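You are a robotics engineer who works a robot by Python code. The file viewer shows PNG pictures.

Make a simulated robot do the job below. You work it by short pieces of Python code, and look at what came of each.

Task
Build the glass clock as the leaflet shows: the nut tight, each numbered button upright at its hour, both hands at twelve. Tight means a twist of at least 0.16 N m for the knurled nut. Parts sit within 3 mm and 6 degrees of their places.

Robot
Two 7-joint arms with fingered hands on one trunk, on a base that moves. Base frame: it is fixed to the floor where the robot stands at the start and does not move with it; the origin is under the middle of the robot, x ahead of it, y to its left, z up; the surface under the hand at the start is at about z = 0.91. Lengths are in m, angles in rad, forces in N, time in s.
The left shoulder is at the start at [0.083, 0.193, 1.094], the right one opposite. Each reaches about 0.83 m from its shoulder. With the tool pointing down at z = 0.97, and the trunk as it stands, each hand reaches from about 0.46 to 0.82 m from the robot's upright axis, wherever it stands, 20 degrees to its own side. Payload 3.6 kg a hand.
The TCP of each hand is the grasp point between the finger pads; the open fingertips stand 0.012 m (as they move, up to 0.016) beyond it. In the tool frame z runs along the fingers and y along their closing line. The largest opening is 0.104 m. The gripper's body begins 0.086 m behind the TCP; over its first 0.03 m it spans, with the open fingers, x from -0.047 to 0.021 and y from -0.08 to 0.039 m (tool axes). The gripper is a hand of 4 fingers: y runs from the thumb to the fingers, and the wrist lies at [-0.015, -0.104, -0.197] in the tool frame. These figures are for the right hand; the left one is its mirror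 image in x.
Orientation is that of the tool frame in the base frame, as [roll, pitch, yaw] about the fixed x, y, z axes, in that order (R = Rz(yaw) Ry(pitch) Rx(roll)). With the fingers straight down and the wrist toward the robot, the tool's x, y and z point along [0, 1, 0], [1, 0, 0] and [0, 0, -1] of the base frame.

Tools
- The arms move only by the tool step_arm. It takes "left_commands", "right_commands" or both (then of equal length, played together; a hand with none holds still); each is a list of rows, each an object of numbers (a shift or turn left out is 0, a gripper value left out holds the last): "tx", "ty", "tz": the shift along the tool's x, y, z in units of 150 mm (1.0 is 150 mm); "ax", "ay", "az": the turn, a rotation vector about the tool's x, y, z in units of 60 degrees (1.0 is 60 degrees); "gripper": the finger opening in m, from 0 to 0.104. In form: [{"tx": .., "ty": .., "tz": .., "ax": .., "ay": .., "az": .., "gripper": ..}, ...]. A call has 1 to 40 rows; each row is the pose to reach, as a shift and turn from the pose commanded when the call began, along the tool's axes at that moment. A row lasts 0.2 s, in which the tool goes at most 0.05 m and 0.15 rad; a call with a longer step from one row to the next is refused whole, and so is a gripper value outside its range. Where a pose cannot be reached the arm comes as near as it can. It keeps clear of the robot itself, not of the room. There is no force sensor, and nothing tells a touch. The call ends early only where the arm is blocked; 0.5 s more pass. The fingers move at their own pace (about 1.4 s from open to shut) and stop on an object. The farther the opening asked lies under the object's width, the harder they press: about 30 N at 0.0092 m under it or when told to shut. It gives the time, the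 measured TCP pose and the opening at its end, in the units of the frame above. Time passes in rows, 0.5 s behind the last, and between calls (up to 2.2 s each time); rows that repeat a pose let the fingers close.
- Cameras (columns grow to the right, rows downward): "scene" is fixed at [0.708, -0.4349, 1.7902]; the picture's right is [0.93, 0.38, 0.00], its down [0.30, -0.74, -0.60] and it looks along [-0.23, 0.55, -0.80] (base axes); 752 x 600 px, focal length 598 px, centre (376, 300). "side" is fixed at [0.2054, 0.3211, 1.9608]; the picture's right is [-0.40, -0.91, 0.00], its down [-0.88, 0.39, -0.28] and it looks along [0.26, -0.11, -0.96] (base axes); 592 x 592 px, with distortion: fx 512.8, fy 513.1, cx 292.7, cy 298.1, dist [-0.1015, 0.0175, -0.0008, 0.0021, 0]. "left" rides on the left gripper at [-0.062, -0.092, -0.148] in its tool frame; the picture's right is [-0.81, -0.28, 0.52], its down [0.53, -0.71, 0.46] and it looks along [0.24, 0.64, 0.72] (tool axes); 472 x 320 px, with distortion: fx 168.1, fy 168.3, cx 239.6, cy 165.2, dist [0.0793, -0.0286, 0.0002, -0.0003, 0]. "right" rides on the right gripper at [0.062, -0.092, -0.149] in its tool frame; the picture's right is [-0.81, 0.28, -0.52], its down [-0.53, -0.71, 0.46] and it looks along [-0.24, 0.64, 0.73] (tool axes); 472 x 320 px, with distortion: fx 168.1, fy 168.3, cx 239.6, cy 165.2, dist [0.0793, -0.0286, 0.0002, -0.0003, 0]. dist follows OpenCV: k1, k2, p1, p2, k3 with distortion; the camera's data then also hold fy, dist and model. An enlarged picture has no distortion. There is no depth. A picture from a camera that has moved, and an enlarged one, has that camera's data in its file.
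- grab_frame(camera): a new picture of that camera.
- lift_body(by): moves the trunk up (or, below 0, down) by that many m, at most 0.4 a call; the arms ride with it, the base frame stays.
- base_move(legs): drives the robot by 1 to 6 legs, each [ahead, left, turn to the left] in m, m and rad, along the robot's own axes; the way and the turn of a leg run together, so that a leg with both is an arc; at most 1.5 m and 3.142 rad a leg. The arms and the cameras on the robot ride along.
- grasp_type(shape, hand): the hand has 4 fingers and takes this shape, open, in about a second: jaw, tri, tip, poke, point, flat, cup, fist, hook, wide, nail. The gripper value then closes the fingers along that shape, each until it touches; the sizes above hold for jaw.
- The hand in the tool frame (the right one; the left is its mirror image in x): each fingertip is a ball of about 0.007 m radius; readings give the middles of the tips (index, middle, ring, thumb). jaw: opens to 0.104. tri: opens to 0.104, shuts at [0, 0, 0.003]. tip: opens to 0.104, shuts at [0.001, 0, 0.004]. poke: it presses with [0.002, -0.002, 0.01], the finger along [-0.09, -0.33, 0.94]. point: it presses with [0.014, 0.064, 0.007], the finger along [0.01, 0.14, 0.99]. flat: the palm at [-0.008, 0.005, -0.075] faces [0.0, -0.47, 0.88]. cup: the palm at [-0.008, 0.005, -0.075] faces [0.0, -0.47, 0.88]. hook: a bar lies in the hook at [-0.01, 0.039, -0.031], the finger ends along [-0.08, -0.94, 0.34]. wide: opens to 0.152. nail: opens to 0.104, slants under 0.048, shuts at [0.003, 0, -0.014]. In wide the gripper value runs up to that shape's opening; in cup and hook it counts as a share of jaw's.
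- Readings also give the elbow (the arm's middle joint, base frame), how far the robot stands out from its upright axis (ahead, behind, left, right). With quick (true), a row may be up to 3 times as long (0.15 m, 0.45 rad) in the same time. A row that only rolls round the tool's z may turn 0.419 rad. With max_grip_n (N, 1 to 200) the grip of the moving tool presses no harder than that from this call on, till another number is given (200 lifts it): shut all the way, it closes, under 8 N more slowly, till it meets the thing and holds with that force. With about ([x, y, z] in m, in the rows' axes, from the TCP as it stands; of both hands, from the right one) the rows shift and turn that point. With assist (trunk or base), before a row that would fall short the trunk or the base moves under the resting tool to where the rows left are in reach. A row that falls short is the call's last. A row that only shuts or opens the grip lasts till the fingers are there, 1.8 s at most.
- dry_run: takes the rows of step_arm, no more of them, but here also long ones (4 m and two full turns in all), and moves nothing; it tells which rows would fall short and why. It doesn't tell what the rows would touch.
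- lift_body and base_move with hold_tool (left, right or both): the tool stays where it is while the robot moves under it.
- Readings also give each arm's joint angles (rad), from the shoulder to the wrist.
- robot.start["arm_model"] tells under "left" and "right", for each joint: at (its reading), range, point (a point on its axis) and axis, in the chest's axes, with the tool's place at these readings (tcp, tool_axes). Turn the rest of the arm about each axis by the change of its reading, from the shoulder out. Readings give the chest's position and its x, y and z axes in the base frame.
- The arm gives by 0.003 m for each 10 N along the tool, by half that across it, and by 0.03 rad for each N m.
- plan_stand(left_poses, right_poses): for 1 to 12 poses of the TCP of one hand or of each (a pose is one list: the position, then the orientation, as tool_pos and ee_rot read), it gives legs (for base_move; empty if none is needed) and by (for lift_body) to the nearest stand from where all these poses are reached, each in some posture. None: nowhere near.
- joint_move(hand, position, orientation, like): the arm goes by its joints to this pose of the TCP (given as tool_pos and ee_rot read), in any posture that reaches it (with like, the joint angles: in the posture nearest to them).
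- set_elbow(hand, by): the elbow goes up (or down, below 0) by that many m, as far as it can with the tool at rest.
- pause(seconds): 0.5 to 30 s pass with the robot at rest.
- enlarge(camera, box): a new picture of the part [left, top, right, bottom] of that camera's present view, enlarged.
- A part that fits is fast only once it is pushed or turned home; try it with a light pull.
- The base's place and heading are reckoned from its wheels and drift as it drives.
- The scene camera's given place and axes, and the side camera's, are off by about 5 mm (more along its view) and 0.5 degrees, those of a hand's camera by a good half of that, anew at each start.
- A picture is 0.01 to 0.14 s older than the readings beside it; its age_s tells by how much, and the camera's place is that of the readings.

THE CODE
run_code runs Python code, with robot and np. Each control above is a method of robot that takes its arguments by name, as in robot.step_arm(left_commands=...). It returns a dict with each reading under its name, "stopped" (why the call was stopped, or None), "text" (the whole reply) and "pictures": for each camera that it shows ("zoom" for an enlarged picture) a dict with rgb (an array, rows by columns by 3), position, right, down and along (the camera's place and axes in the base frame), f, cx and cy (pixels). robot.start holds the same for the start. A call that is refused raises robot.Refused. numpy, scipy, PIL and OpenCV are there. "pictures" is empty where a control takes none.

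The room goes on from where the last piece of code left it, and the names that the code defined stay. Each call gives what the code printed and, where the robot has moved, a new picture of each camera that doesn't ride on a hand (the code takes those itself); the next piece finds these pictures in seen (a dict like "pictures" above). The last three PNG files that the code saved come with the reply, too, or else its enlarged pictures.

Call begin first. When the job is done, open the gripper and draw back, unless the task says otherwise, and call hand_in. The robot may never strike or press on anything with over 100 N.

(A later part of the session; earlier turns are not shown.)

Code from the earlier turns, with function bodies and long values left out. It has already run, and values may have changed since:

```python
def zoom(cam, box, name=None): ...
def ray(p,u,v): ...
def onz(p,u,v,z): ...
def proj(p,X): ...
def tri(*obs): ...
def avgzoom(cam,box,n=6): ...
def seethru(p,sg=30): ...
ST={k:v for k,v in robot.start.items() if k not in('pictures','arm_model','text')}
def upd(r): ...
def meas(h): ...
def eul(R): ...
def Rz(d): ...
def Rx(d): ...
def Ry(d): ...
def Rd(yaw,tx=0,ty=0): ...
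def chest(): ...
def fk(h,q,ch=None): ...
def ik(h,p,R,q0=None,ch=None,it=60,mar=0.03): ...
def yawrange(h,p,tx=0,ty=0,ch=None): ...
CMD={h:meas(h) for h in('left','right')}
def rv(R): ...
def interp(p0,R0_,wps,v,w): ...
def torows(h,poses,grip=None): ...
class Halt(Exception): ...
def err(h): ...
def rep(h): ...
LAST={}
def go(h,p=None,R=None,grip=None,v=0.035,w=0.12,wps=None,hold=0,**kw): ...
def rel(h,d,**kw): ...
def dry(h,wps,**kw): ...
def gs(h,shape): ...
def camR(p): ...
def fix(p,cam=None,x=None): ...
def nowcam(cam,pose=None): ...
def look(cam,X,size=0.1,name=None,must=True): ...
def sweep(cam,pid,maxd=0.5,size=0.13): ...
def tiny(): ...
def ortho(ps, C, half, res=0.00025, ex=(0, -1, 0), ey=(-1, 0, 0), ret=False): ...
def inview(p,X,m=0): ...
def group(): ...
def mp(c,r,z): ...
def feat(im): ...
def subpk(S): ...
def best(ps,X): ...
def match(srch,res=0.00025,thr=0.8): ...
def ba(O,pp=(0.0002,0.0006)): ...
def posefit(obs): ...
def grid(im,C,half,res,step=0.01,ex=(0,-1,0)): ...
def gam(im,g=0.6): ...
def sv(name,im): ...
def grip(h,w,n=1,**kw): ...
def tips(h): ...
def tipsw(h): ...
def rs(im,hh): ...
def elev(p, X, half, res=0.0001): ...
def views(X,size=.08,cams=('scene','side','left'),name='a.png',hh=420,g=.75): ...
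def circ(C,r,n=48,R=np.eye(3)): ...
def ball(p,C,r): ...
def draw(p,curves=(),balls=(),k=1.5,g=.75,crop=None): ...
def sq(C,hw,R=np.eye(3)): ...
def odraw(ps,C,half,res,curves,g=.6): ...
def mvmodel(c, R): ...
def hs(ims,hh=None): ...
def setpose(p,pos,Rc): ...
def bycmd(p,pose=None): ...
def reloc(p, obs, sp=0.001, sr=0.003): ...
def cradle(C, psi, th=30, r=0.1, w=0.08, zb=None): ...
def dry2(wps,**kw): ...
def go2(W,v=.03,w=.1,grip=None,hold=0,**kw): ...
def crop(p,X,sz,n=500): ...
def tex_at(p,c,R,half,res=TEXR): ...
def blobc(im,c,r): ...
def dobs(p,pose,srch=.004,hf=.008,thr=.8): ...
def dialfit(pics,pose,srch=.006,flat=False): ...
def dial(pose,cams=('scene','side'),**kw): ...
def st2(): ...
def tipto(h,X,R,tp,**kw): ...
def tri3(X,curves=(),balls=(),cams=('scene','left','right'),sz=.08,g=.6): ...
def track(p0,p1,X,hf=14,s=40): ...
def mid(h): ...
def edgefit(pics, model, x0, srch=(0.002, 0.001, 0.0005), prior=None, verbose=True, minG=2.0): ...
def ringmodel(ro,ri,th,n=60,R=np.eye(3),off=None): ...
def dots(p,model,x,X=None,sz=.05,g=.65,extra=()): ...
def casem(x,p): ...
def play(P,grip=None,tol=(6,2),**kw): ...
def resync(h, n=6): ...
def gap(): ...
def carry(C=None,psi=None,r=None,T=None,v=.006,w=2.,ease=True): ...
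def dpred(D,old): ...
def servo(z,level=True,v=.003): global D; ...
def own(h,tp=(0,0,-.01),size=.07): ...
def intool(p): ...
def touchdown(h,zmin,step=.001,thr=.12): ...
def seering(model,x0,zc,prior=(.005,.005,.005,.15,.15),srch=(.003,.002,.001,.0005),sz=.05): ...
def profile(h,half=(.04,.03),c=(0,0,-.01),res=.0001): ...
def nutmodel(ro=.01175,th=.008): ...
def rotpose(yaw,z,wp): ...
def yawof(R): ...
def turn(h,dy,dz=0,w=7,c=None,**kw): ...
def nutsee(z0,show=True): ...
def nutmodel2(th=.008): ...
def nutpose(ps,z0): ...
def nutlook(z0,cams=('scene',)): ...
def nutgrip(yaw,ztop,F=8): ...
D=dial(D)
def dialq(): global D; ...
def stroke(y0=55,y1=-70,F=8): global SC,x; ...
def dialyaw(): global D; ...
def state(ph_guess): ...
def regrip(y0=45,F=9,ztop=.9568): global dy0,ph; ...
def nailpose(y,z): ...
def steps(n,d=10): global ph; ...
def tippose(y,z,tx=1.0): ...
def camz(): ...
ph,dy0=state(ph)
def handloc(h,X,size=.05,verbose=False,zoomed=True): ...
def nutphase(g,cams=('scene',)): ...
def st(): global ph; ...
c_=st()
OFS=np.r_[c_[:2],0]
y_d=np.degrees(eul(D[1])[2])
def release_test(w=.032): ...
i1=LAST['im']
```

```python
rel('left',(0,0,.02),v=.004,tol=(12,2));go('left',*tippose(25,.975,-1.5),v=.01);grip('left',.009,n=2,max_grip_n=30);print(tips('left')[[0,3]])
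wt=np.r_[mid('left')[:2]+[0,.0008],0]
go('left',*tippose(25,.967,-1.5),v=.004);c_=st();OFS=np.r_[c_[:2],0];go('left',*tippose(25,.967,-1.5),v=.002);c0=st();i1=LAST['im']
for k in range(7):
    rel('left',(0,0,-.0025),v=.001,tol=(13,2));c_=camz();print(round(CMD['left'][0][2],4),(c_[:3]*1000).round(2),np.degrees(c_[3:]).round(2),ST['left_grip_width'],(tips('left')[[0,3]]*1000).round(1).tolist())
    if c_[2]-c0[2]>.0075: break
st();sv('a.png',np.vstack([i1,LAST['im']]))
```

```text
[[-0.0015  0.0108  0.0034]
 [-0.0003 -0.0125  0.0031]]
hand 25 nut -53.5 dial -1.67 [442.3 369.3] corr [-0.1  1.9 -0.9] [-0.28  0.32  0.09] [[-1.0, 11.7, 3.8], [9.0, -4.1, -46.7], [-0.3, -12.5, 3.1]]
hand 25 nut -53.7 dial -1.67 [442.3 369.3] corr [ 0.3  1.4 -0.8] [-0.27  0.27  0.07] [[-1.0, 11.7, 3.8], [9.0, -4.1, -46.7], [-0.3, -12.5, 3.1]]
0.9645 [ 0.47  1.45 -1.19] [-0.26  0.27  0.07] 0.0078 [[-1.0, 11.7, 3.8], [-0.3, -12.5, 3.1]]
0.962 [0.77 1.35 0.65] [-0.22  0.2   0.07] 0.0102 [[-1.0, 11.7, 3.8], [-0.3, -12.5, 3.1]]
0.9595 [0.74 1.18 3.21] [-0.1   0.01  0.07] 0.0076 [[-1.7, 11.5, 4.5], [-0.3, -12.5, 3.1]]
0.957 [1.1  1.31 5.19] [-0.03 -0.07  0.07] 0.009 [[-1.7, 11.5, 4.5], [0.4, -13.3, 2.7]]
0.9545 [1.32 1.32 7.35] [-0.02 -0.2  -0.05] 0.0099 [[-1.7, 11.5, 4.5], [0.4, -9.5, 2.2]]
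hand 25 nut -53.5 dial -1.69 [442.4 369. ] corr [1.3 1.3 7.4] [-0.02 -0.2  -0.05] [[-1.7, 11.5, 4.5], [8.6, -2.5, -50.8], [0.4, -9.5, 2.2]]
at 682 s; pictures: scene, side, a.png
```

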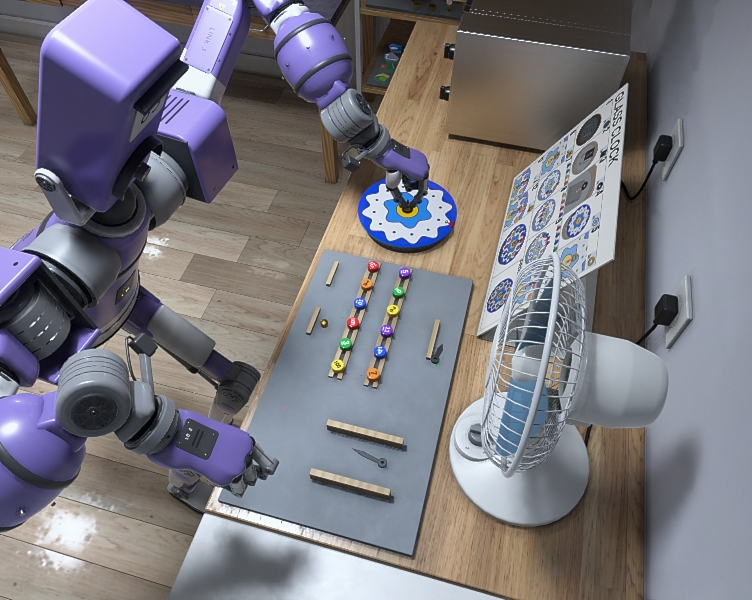

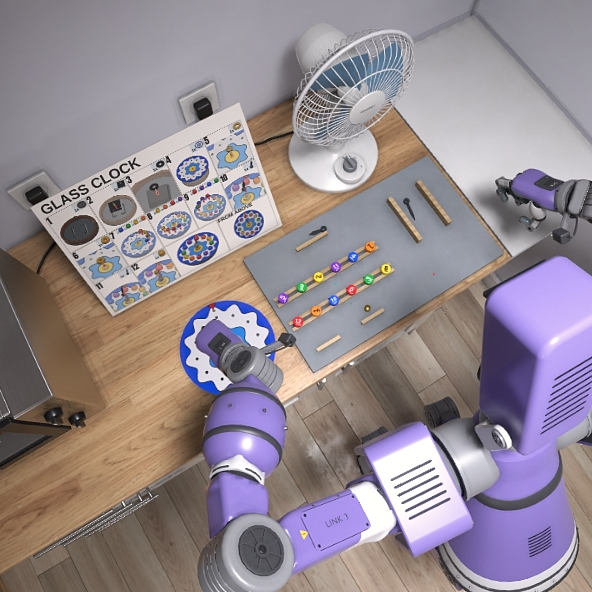

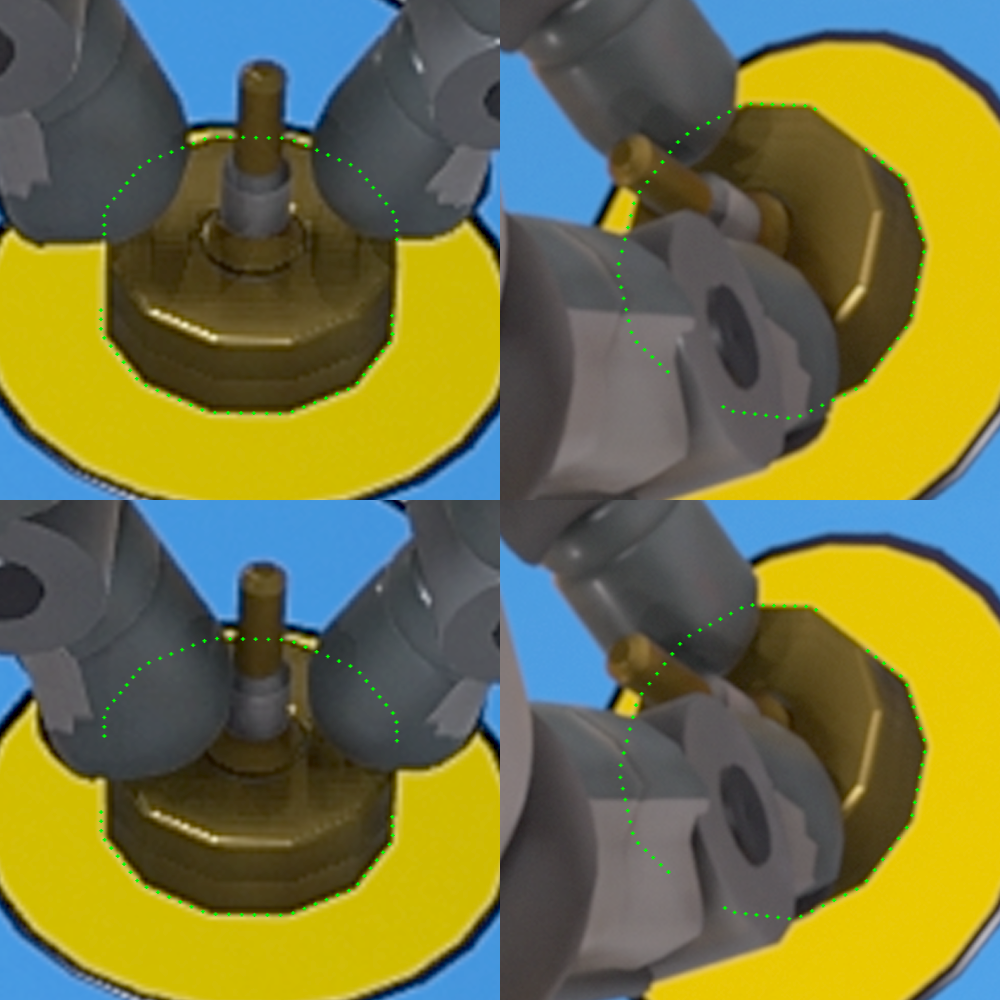

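```python
import inspect
st()
turn('left',-6,w=3,c=np.r_[D[0][:2],0]-OFS,tol=(13,2)); st()
turn('left',-6,w=3,c=np.r_[D[0][:2],0]-OFS,tol=(13,2)); st()
sv(LAST['im']) if False else None
```

```text
hand 25 nut -53.9 dial -1.69 [442.4 369. ] corr [1.3 1.3 7.4] [-0.02 -0.2  -0.05] [[-1.7, 11.5, 4.5], [8.6, -2.5, -50.8], [0.4, -9.5, 2.2]]
hand 19 nut -53.0 dial -1.65 [442.5 368.9] corr [0.6 1.7 7.2] [ 0.16 -0.3   0.28] [[-1.6, 10.7, 2.7], [7.5, -1.8, -59.0], [-2.0, -9.3, 2.0]]
hand 13 nut -53.7 dial -1.64 [442.5 368.9] corr [0.5 2.2 7.2] [ 0.28 -0.13  0.29] [[-1.6, 10.7, 2.7], [7.5, -1.8, -59.0], [-3.1, -11.0, 2.2]]
at 684 s; pictures: scene, side, 1613_zoom.png, 1614_zoom.png, 1615_zoom.png
```

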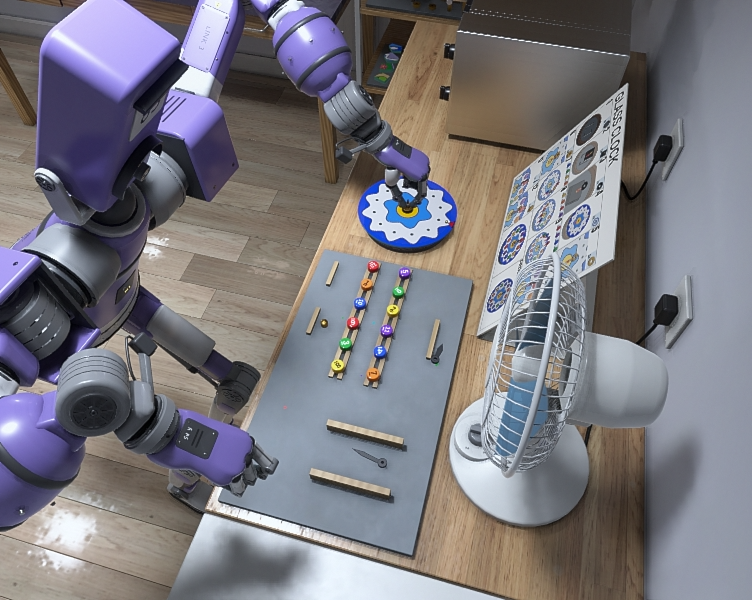

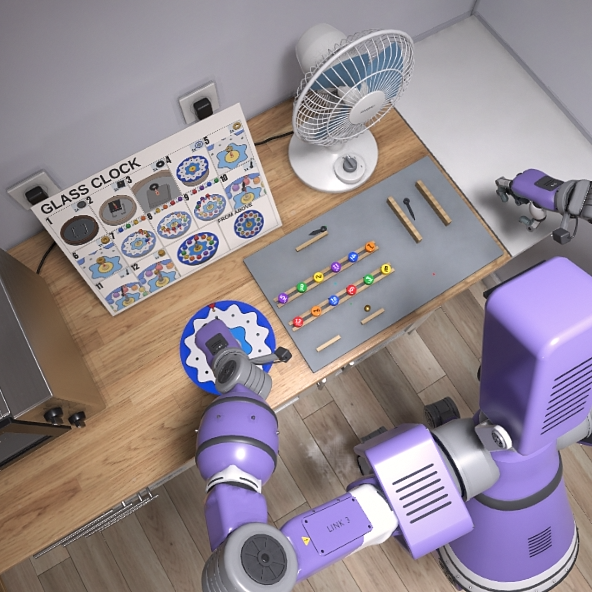

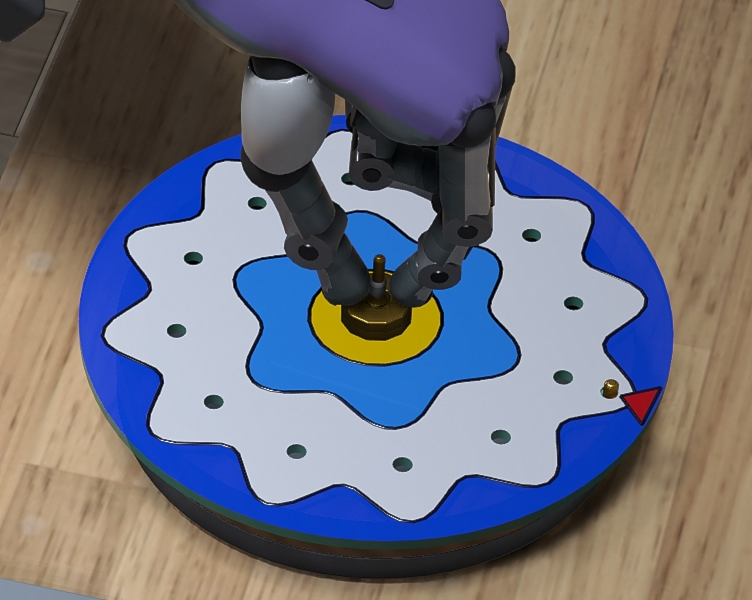

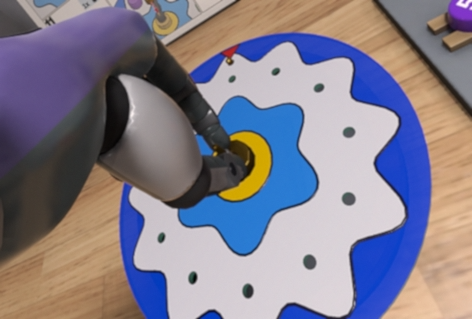

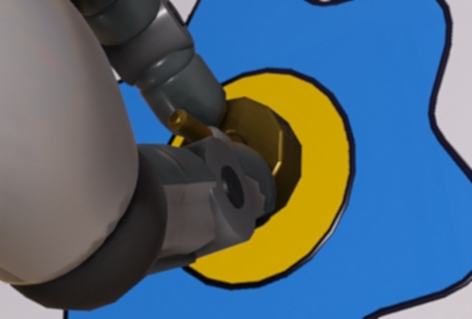

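```python
for i in range(3):
    turn('left',-6,w=3,c=np.r_[D[0][:2],0]-OFS,tol=(13,2)); st()
sv('a.png',LAST['im'])
```

```text
hand 7 nut -54.6 dial -1.63 [442.5 368.9] corr [0.1 2.2 7.4] [ 0.13 -0.17  0.3 ] [[-1.6, 10.7, 2.7], [7.5, -1.8, -59.0], [-3.7, -8.5, 1.9]]
hand 1 nut -55.5 dial -1.64 [442.5 368.9] corr [0.4 1.1 7.7] [ 0.33 -0.1   0.29] [[-0.9, 10.4, 4.3], [8.0, -3.0, -56.9], [-3.8, -9.6, 2.2]]
hand -5 nut -62.1 dial -1.64 [442.6 368.9] corr [0.7 0.9 7.7] [-0.09 -0.17  0.18] [[-0.9, 10.4, 4.3], [8.1, -2.2, -57.9], [-3.8, -9.6, 2.2]]
at 686 s; pictures: scene, side, a.png
```

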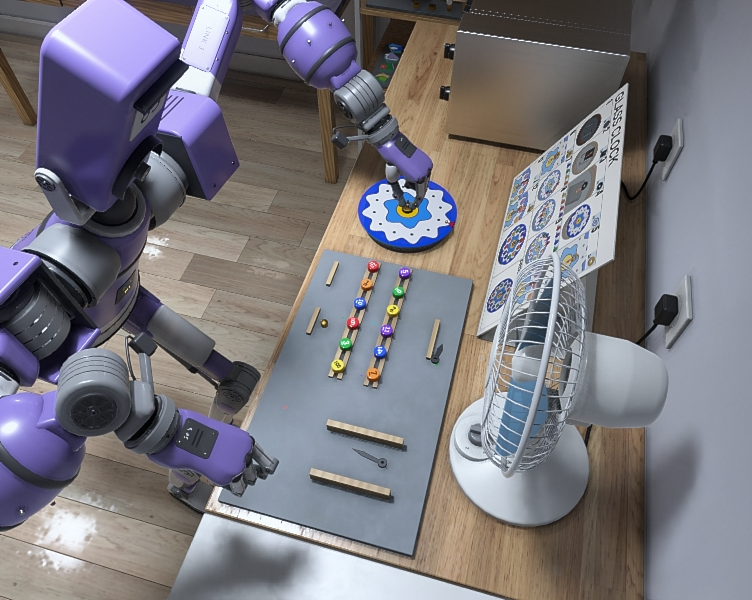

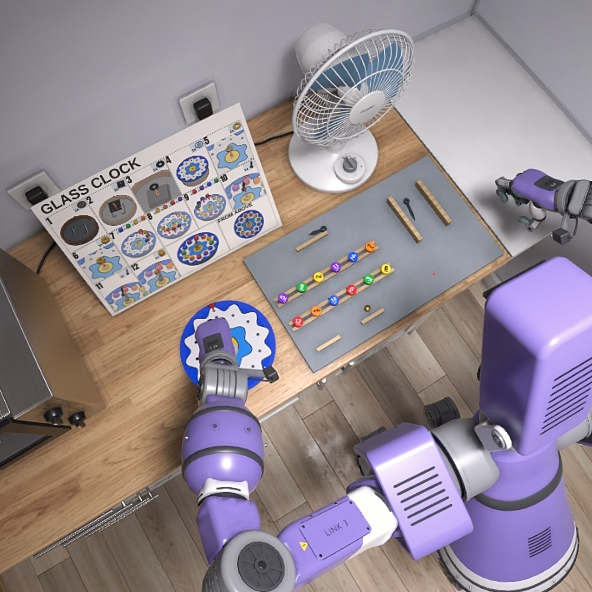

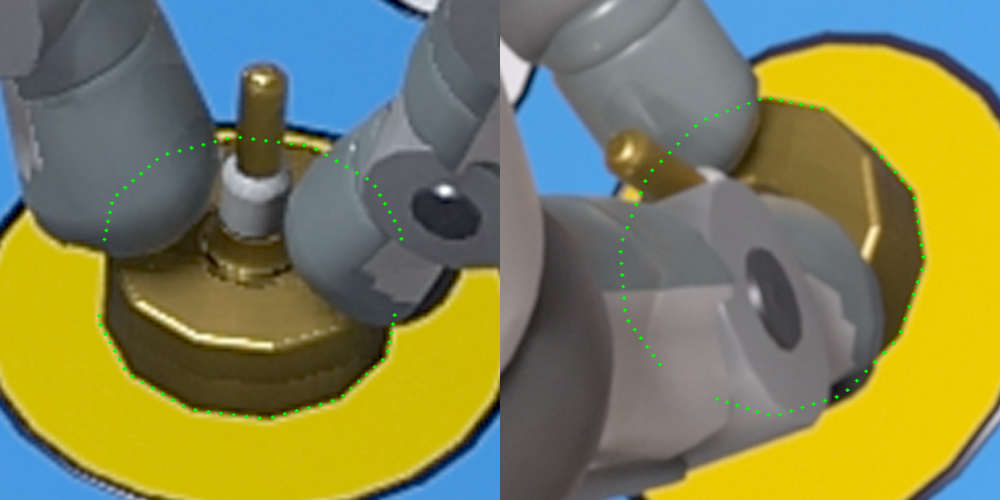

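```python
for i in range(4):
    turn('left',-6,w=3,c=np.r_[D[0][:2],0]-OFS,tol=(13,2)); ph-=3; st()
sv('a.png',LAST['im'])
```

```text
hand -11 nut -66.3 dial -1.67 [442.7 368.9] corr [0.5 0.5 7.8] [0.2  0.03 0.25] [[-1.6, 11.1, 2.2], [7.7, -2.0, -58.3], [-3.8, -9.6, 2.2]]
hand -17 nut -71.4 dial -1.66 [442.7 368.9] corr [0.4 0.6 7.4] [-0.08 -0.02  0.2 ] [[-1.0, 11.6, 2.9], [9.2, -1.8, -57.7], [-3.8, -9.6, 2.2]]
hand -23 nut -77.6 dial -1.67 [442.7 368.9] corr [0.4 0.4 6.7] [ 0.07 -0.21  0.25] [[-0.4, 11.7, 2.7], [9.2, -1.8, -57.7], [-2.7, -9.9, 2.5]]
hand -29 nut -78.5 dial -1.67 [442.7 368.9] corr [0.5 0.9 6.4] [-0.   -0.23  0.13] [[-0.4, 11.7, 2.7], [9.2, -1.8, -57.7], [-3.4, -8.9, 1.7]]
at 690 s; pictures: scene, side, a.png
```

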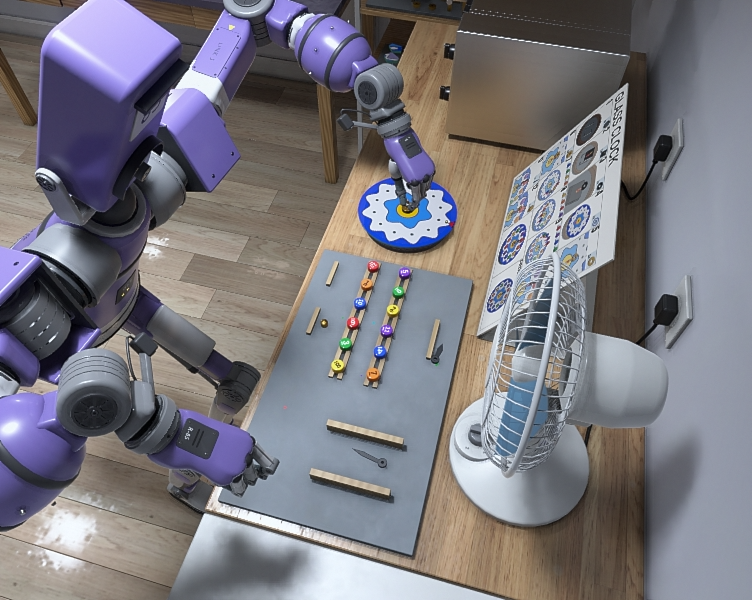

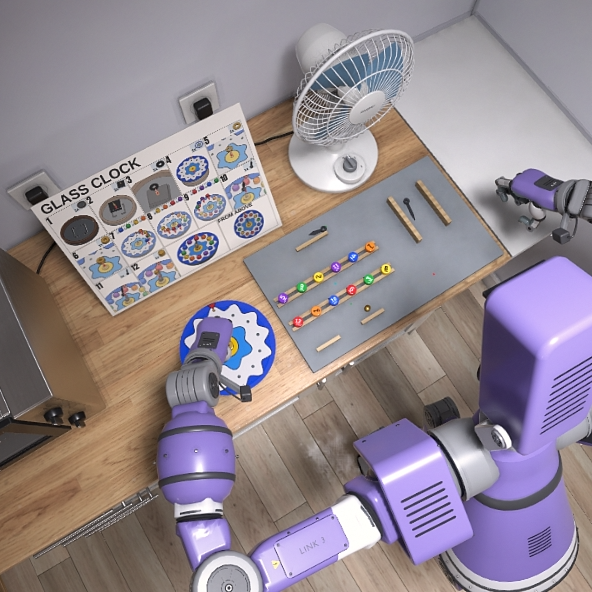

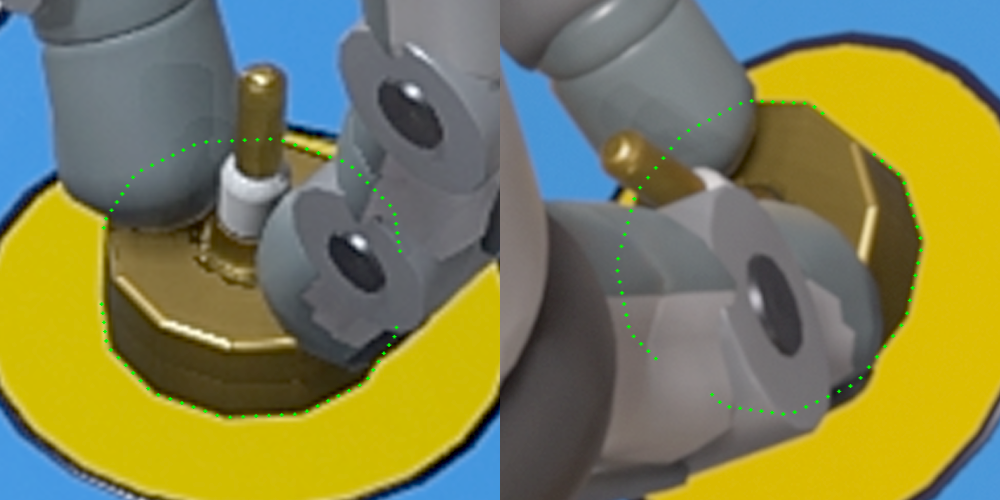

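```python
p,R=CMD['left'];go('left',p+[0,0,-.004],R,v=.002,tol=(16,2));st()
for i in range(3):
    turn('left',-6,w=3,c=np.r_[D[0][:2],0]-OFS,tol=(16,2)); ph-=3; st()
sv('a.png',LAST['im'])
```

```text
hand -29 nut -78.4 dial -1.67 [442.7 368.9] corr [ 0.6  0.9 10.3] [-0.08 -0.37  0.1 ] [[-0.4, 11.7, 2.7], [9.5, -3.0, -57.9], [-3.4, -8.7, 3.1]]
hand -35 nut -78.0 dial -1.68 [442.7 368.9] corr [ 1.   1.5 10.3] [-0.06 -0.38  0.45] [[-0.4, 11.7, 2.7], [9.5, -3.0, -57.9], [-5.2, -9.9, 1.9]]
hand -41 nut -81.2 dial -1.66 [442.7 368.8] corr [ 1.1  1.7 10.3] [-0.01 -0.5   0.37] [[-0.4, 11.7, 2.7], [9.5, -3.0, -57.9], [-5.6, -9.0, 1.9]]
hand -47 nut -85.6 dial -1.66 [442.6 368.8] corr [ 0.7  1.  10.7] [-0.13 -0.4   0.38] [[-0.4, 11.7, 2.7], [9.5, -3.0, -57.9], [-4.3, -8.3, 3.5]]
at 694 s; pictures: scene, side, a.png
```

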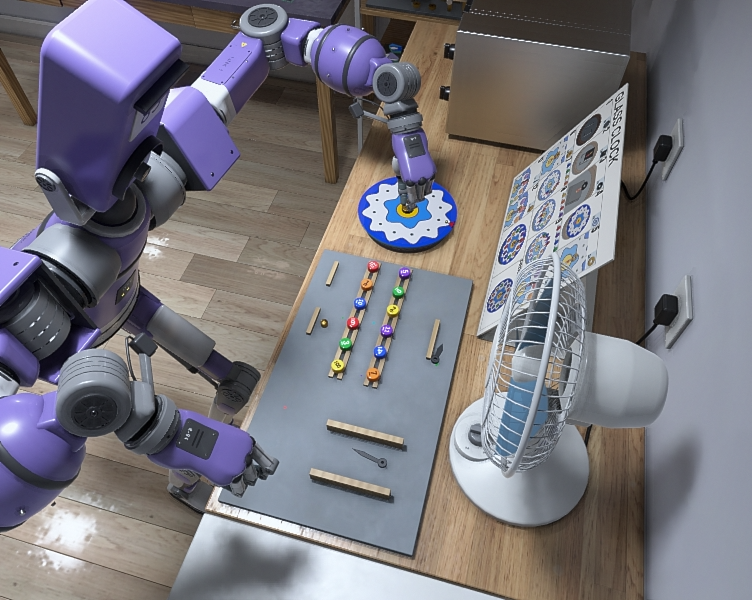

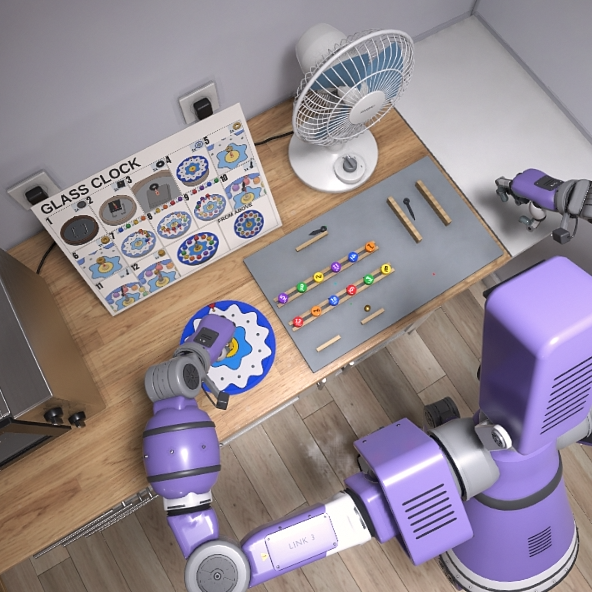

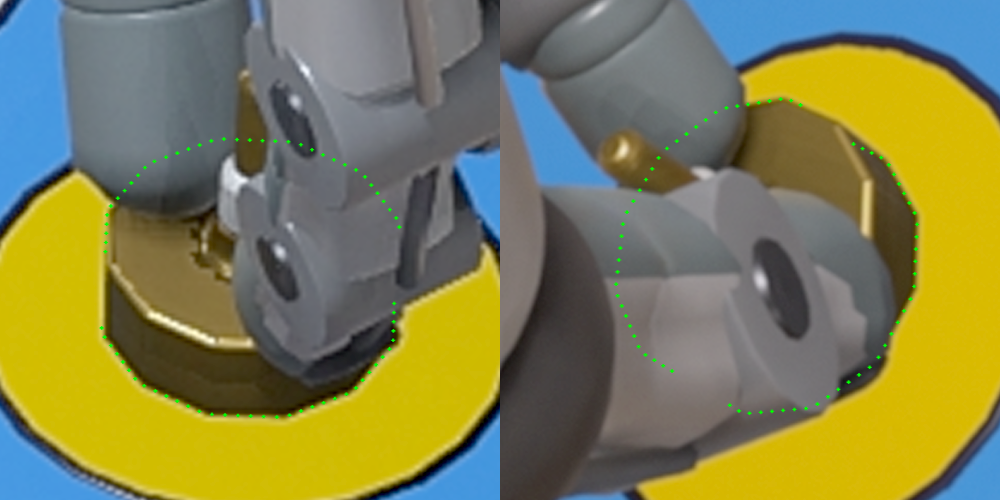

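```python
for i in range(3):
    turn('left',-6,w=3,c=np.r_[D[0][:2],0]-OFS,tol=(16,2)); ph-=3; st()
sv('a.png',LAST['im']);print(np.round(ST['left']['q'],2) if 'q' in ST.get('left',{}) else ST.keys())
```

```text
hand -53 nut -87.1 dial -1.66 [442.6 368.8] corr [ 0.9  1.2 10.5] [-0.1  -0.45  0.72] [[-0.4, 11.7, 2.7], [8.7, -2.5, -58.9], [-5.9, -9.2, 2.1]]
hand -59 nut -87.1 dial -1.66 [442.5 368.8] corr [ 1.1  1.4 10.6] [-0.32 -0.81  0.51] [[-0.4, 11.7, 2.7], [8.7, -2.5, -58.9], [-5.9, -9.2, 2.1]]
hand -65 nut -87.4 dial -1.65 [442.5 368.8] corr [ 0.9  0.2 10.7] [-0.02 -0.79  0.59] [[-0.4, 11.7, 2.7], [8.7, -2.5, -58.9], [-6.0, -10.2, 3.2]]
dict_keys(['stopped', 't', 'left_tool_pos', 'left_ee_rot', 'left_grip_width', 'left_shape', 'left_fingertips', 'left_joint angles', 'left_elbow', 'right_tool_pos', 'right_ee_rot', 'right_grip_width', 'right_shape', 'right_fingertips', 'right_joint angles', 'right_elbow', 'trunk travel left (down, up)', 'robot x, y, heading', 'stands out', 'chest position', 'chest axes', "left joints allow a turn about the tool's z of", "right joints allow a turn about the tool's z of", 'right hand out of reach, approached as far as the arm can'])
at 697 s; pictures: scene, side, a.png
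```

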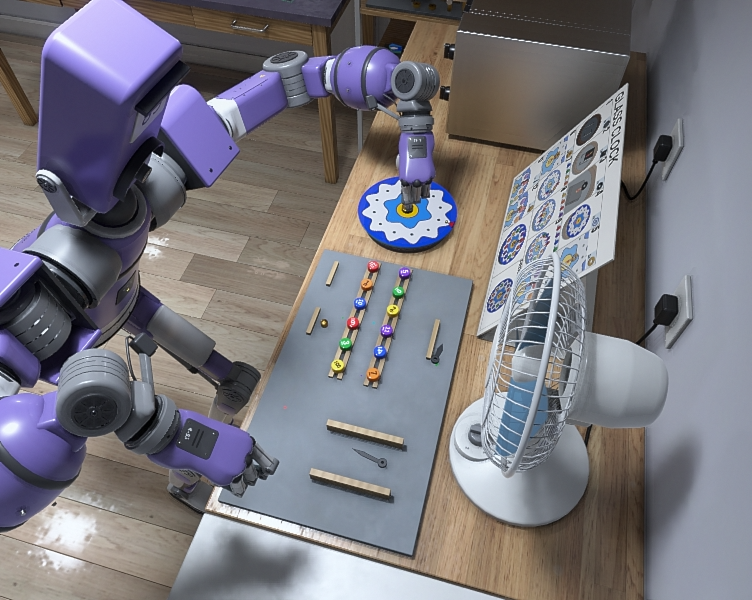

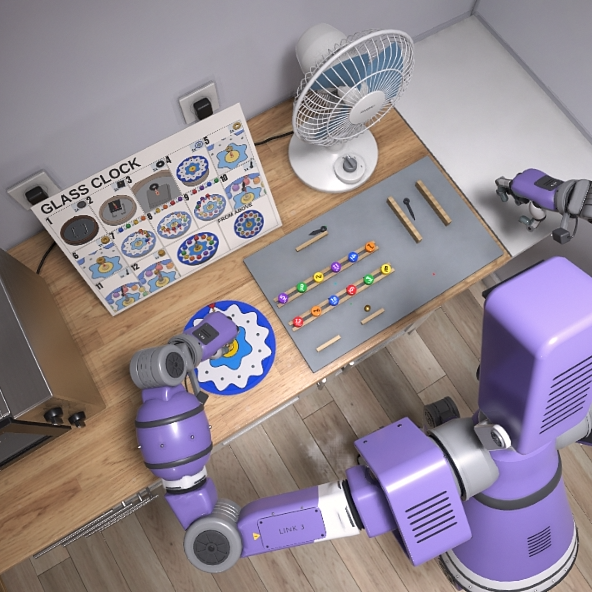

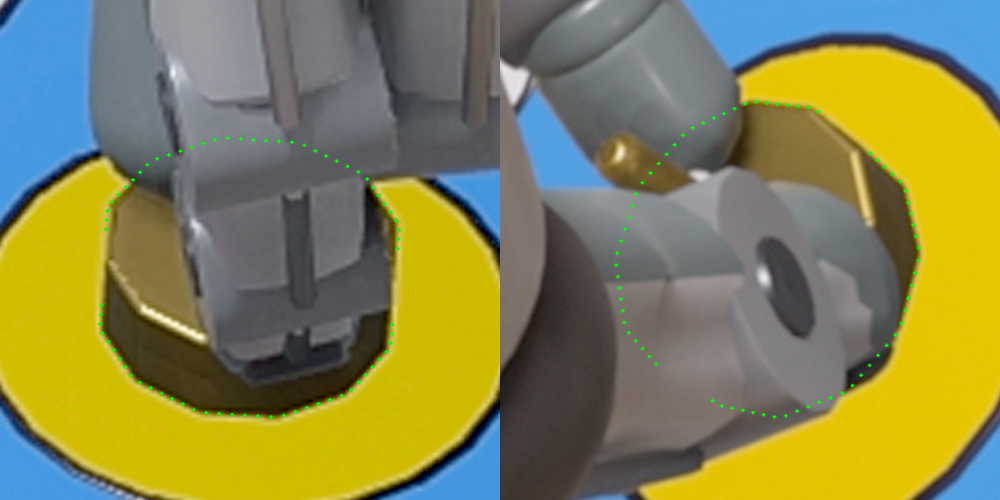

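```python
c1=np.mean([camz() for i in range(3)],0);r1=np.array(ST['left_ee_rot']);e1=err('left')
p,R=CMD['left'];go('left',p+[0,0,.0125],R,v=.003,tol=(16,2));robot.pause(seconds=.5)
c2=np.mean([camz() for i in range(3)],0);e2=err('left')
print((c1[:3]*1000).round(2),np.degrees(c1[3:]).round(3));print((c2[:3]*1000).round(2),np.degrees(c2[3:]).round(3));print('twist',(c1[5]-c2[5])/.03,e1,e2);st();sv('a.png',LAST['im'])
```

```text
[ 0.89  0.22 10.73] [-0.021 -0.792  0.587]
[-2.01 -0.42 -0.78] [0.125 0.075 0.097]
twist 0.2849225596271824 (array([ 0.5438,  0.1412, 10.0987]), array([-0.0924, -0.9312,  0.6651])) (array([-2.0562,  1.1412, -0.2013]), array([-0.0214, -0.01  ,  0.2101]))
hand -65 nut -87.5 dial -1.66 [442.3 368.9] corr [-2.  -0.4 -0.8] [0.12 0.07 0.1 ] [[-0.4, 11.7, 2.7], [8.8, -2.5, -58.1], [-2.0, -10.2, 1.5]]
at 699 s; pictures: scene, side, a.png
```

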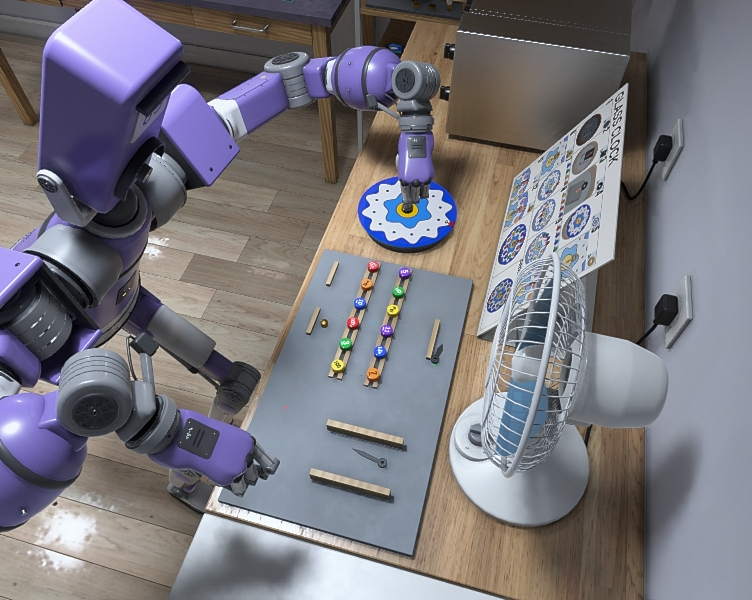

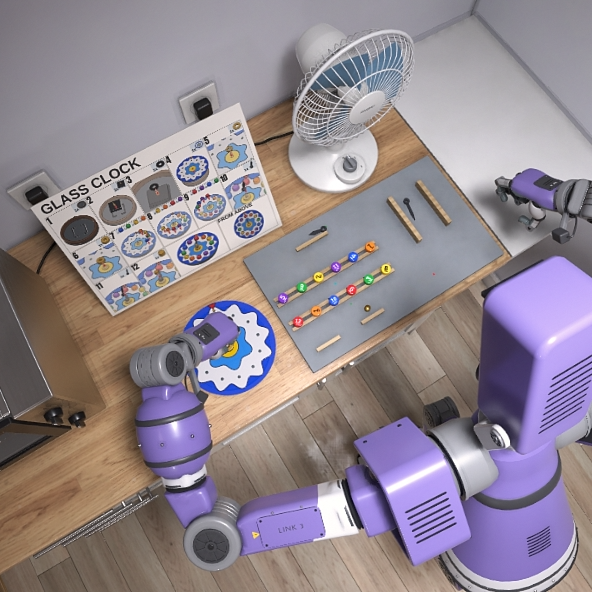

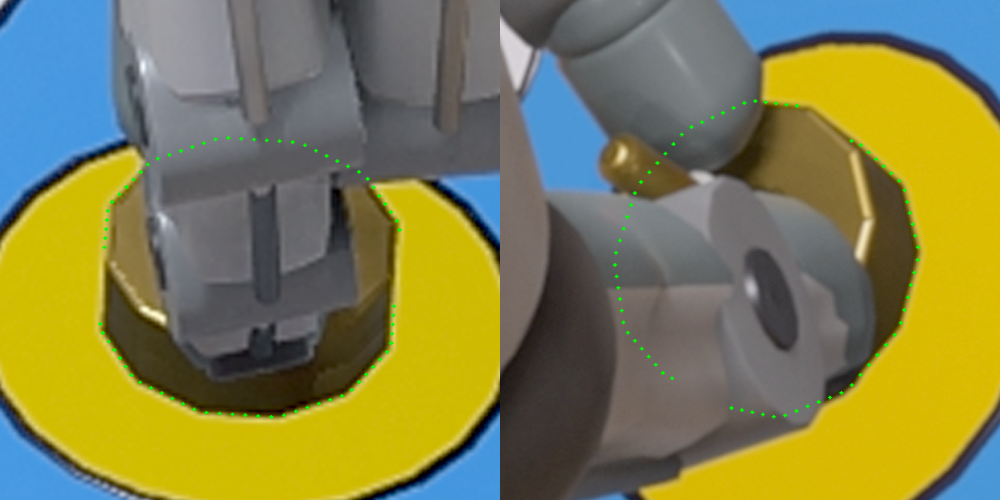

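```python
grip('left',.02)
p,R=CMD['left'];go('left',p+[0,0,.003],R,v=.003)
go('left',*tippose(15,.969,-1.5),w=.1)
c_=st();print(OFS,wt)
grip('left',.009,n=2);c_=st();sv('a.png',LAST['im'])
print((tipsw('left')[[0,3]]*1000).round(1))
```

```text
hand 15 nut -86.5 dial -1.66 [442.3 368.9] corr [-0.4  0.9 -0.2] [-0.22  0.29  0.13] [[0.5, 16.8, 4.6], [9.1, -4.2, -48.0], [-0.2, -17.9, 3.1]]
[-0.0001  0.0019  0.    ] [-0.0009 -0.0001  0.    ]
hand 15 nut -86.8 dial -1.64 [442.3 368.9] corr [-0.5  1.2 -0.4] [-0.19  0.34  0.05] [[-0.5, 11.9, 4.2], [9.1, -4.2, -48.0], [0.1, -12.1, 3.3]]
[[453.9 370.2 965.1]
 [430.5 364.5 965.4]]
at 705 s; pictures: scene, side, a.png
```

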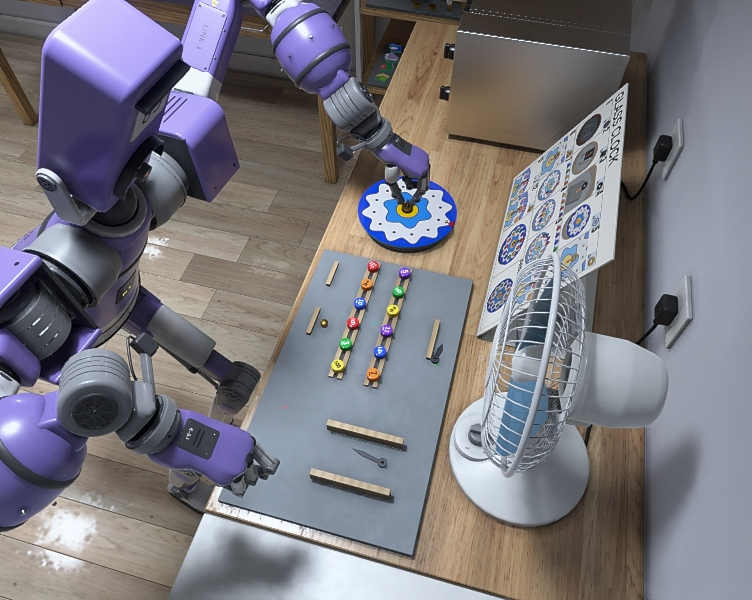

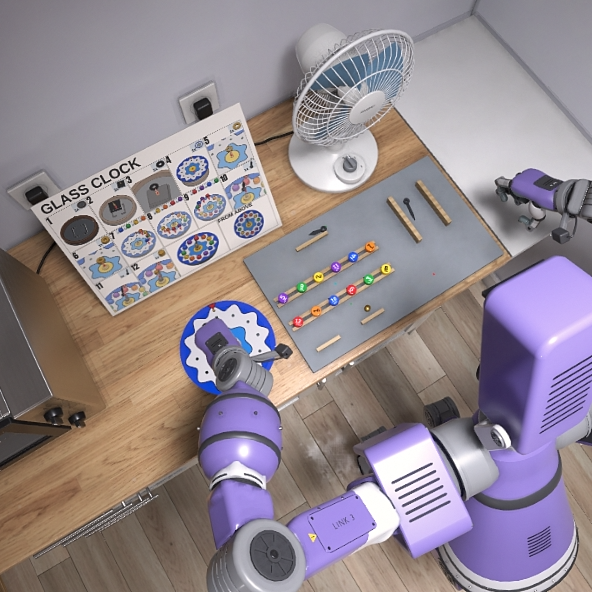

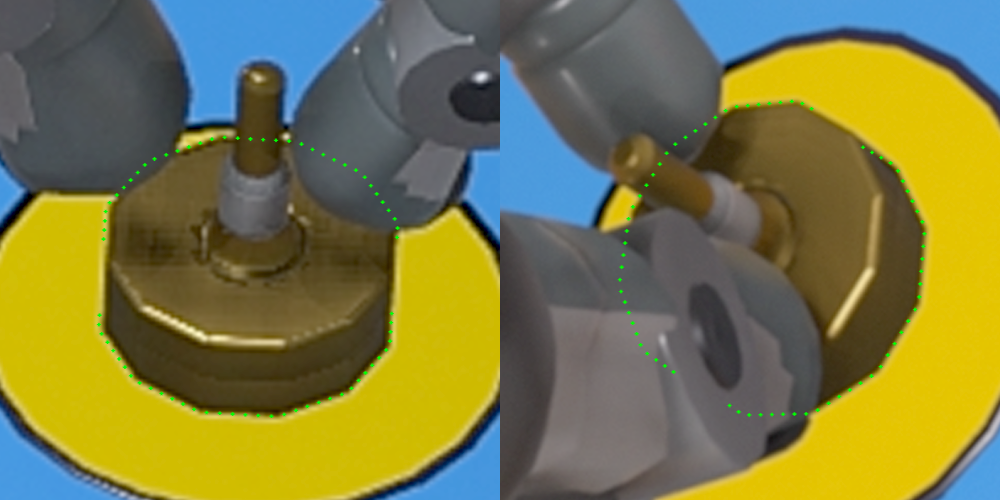

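```python
p,R=tippose(15,.9545,-1.5);sh=R[:,1]*.0006;sh[2]=0
go('left',p+sh+[0,0,.0145],R);go('left',p+sh,R,v=.003,tol=(16,2));st();im1=LAST['im']
go('left',p+sh+[0,0,-.0055],R,v=.002,tol=(18,2));st();sv('a.png',np.vstack([im1,LAST['im']]))
```

```text
hand 15 nut -87.6 dial -1.63 [442.3 368.8] corr [0.8 1.3 7.5] [ 0.1  -0.28  0.08] [[-1.3, 9.7, 4.3], [9.1, -4.2, -48.0], [0.6, -13.0, 2.9]]
hand 15 nut -87.8 dial -1.64 [442.3 368.8] corr [ 0.9  1.2 13.1] [ 0.17 -0.57 -0.03] [[-1.3, 9.7, 4.3], [9.1, -4.2, -48.0], [0.6, -13.0, 2.9]]
at 708 s; pictures: scene, side, a.png
```

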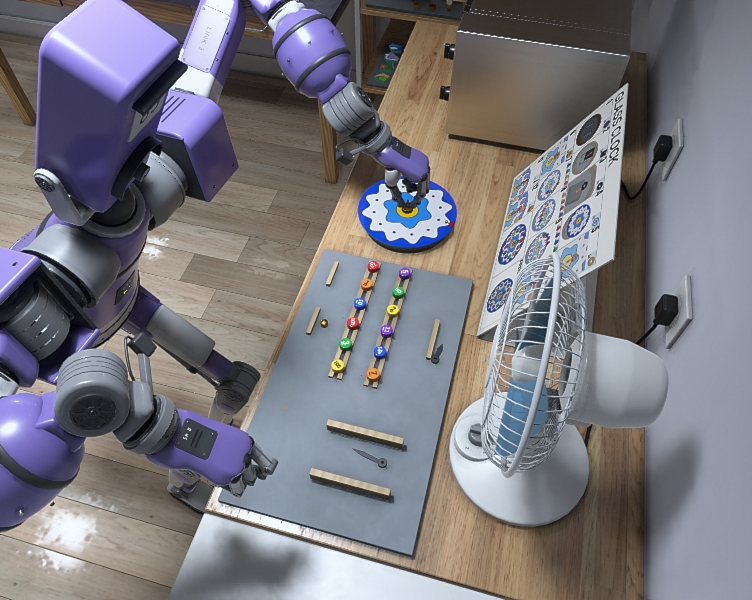

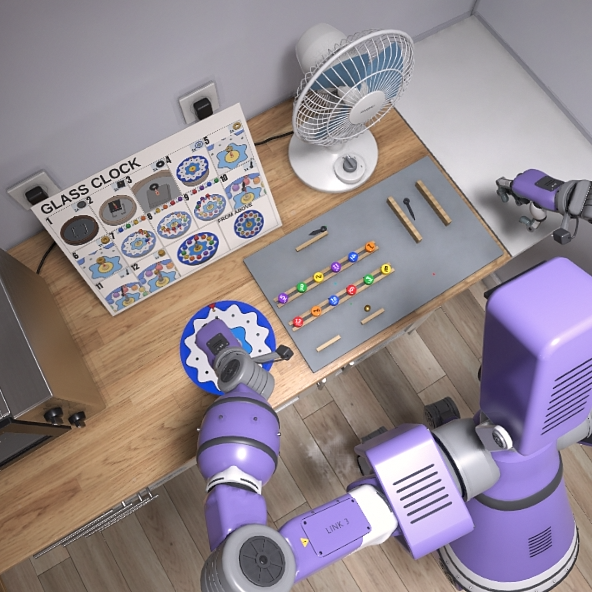

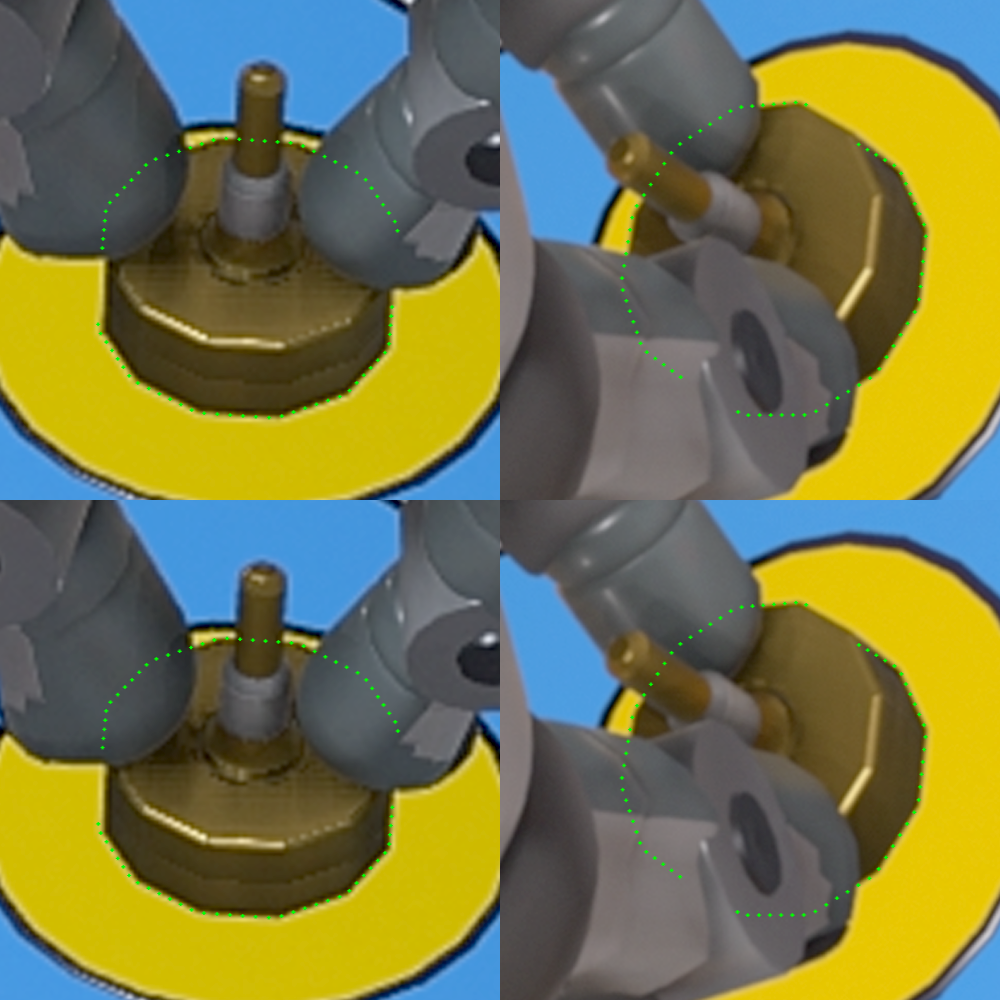

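```python
for i in range(6):
    ph0=ph;turn('left',-6,w=3,c=np.r_[D[0][:2],0]-OFS,tol=(18,2)); ph-=2; c_=st();print('   twist ~%.2f'%(c_[5]/.03),np.round(err('left')[1],2))
    if c_[5]/.03>.36: break
sv('a.png',LAST['im'])
```

```text
hand 9 nut -87.7 dial -1.63 [442.5 368.7] corr [ 0.3  1.  12.6] [ 0.21 -0.47  0.  ] [[-0.7, 12.0, 3.4], [8.8, -4.1, -45.5], [-1.6, -11.4, 2.9]]
   twist ~0.00 [ 0.2  -0.92 -0.11]
hand 3 nut -87.9 dial -1.62 [442.6 368.7] corr [ 0.8  0.7 12.8] [ 0.18 -0.39  0.19] [[-0.5, 10.4, 3.6], [8.7, -3.6, -47.4], [-1.6, -11.4, 2.9]]
   twist ~0.11 [ 0.21 -0.76  0.16]
hand -3 nut -88.7 dial -1.63 [442.7 368.7] corr [ 1.1 -0.1 13. ] [ 0.03 -0.45  0.37] [[-0.5, 10.4, 3.6], [8.7, -3.6, -47.4], [-1.6, -11.4, 2.9]]
   twist ~0.21 [ 0.13 -0.89  0.37]
hand -9 nut -88.7 dial -1.64 [442.7 368.8] corr [-0.6 -2.7 11.6] [-0.23 -0.02  0.27] [[0.3, 16.9, 4.3], [9.3, -3.8, -46.7], [1.5, -10.4, 2.0]]
   twist ~0.16 [-0.24 -0.39  0.3 ]
hand -15 nut -88.0 dial -1.64 [442.7 368.8] corr [ 0.3 -1.4 11.5] [ 0.07 -0.25  0.1 ] [[-1.5, 13.6, 3.9], [9.0, -3.5, -50.7], [-2.1, -11.1, 1.3]]
   twist ~0.06 [ 0.08 -0.58  0.17]
hand -21 nut -88.2 dial -1.65 [442.7 368.8] corr [ 0.3 -1.2 11.6] [-0.23 -0.37  0.29] [[-0.8, 10.8, 3.5], [8.8, -2.9, -51.5], [-3.4, -11.2, 2.0]]
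   twist ~0.17 [-0.33 -0.7   0.27]
at 713 s; pictures: scene, side, a.png
```

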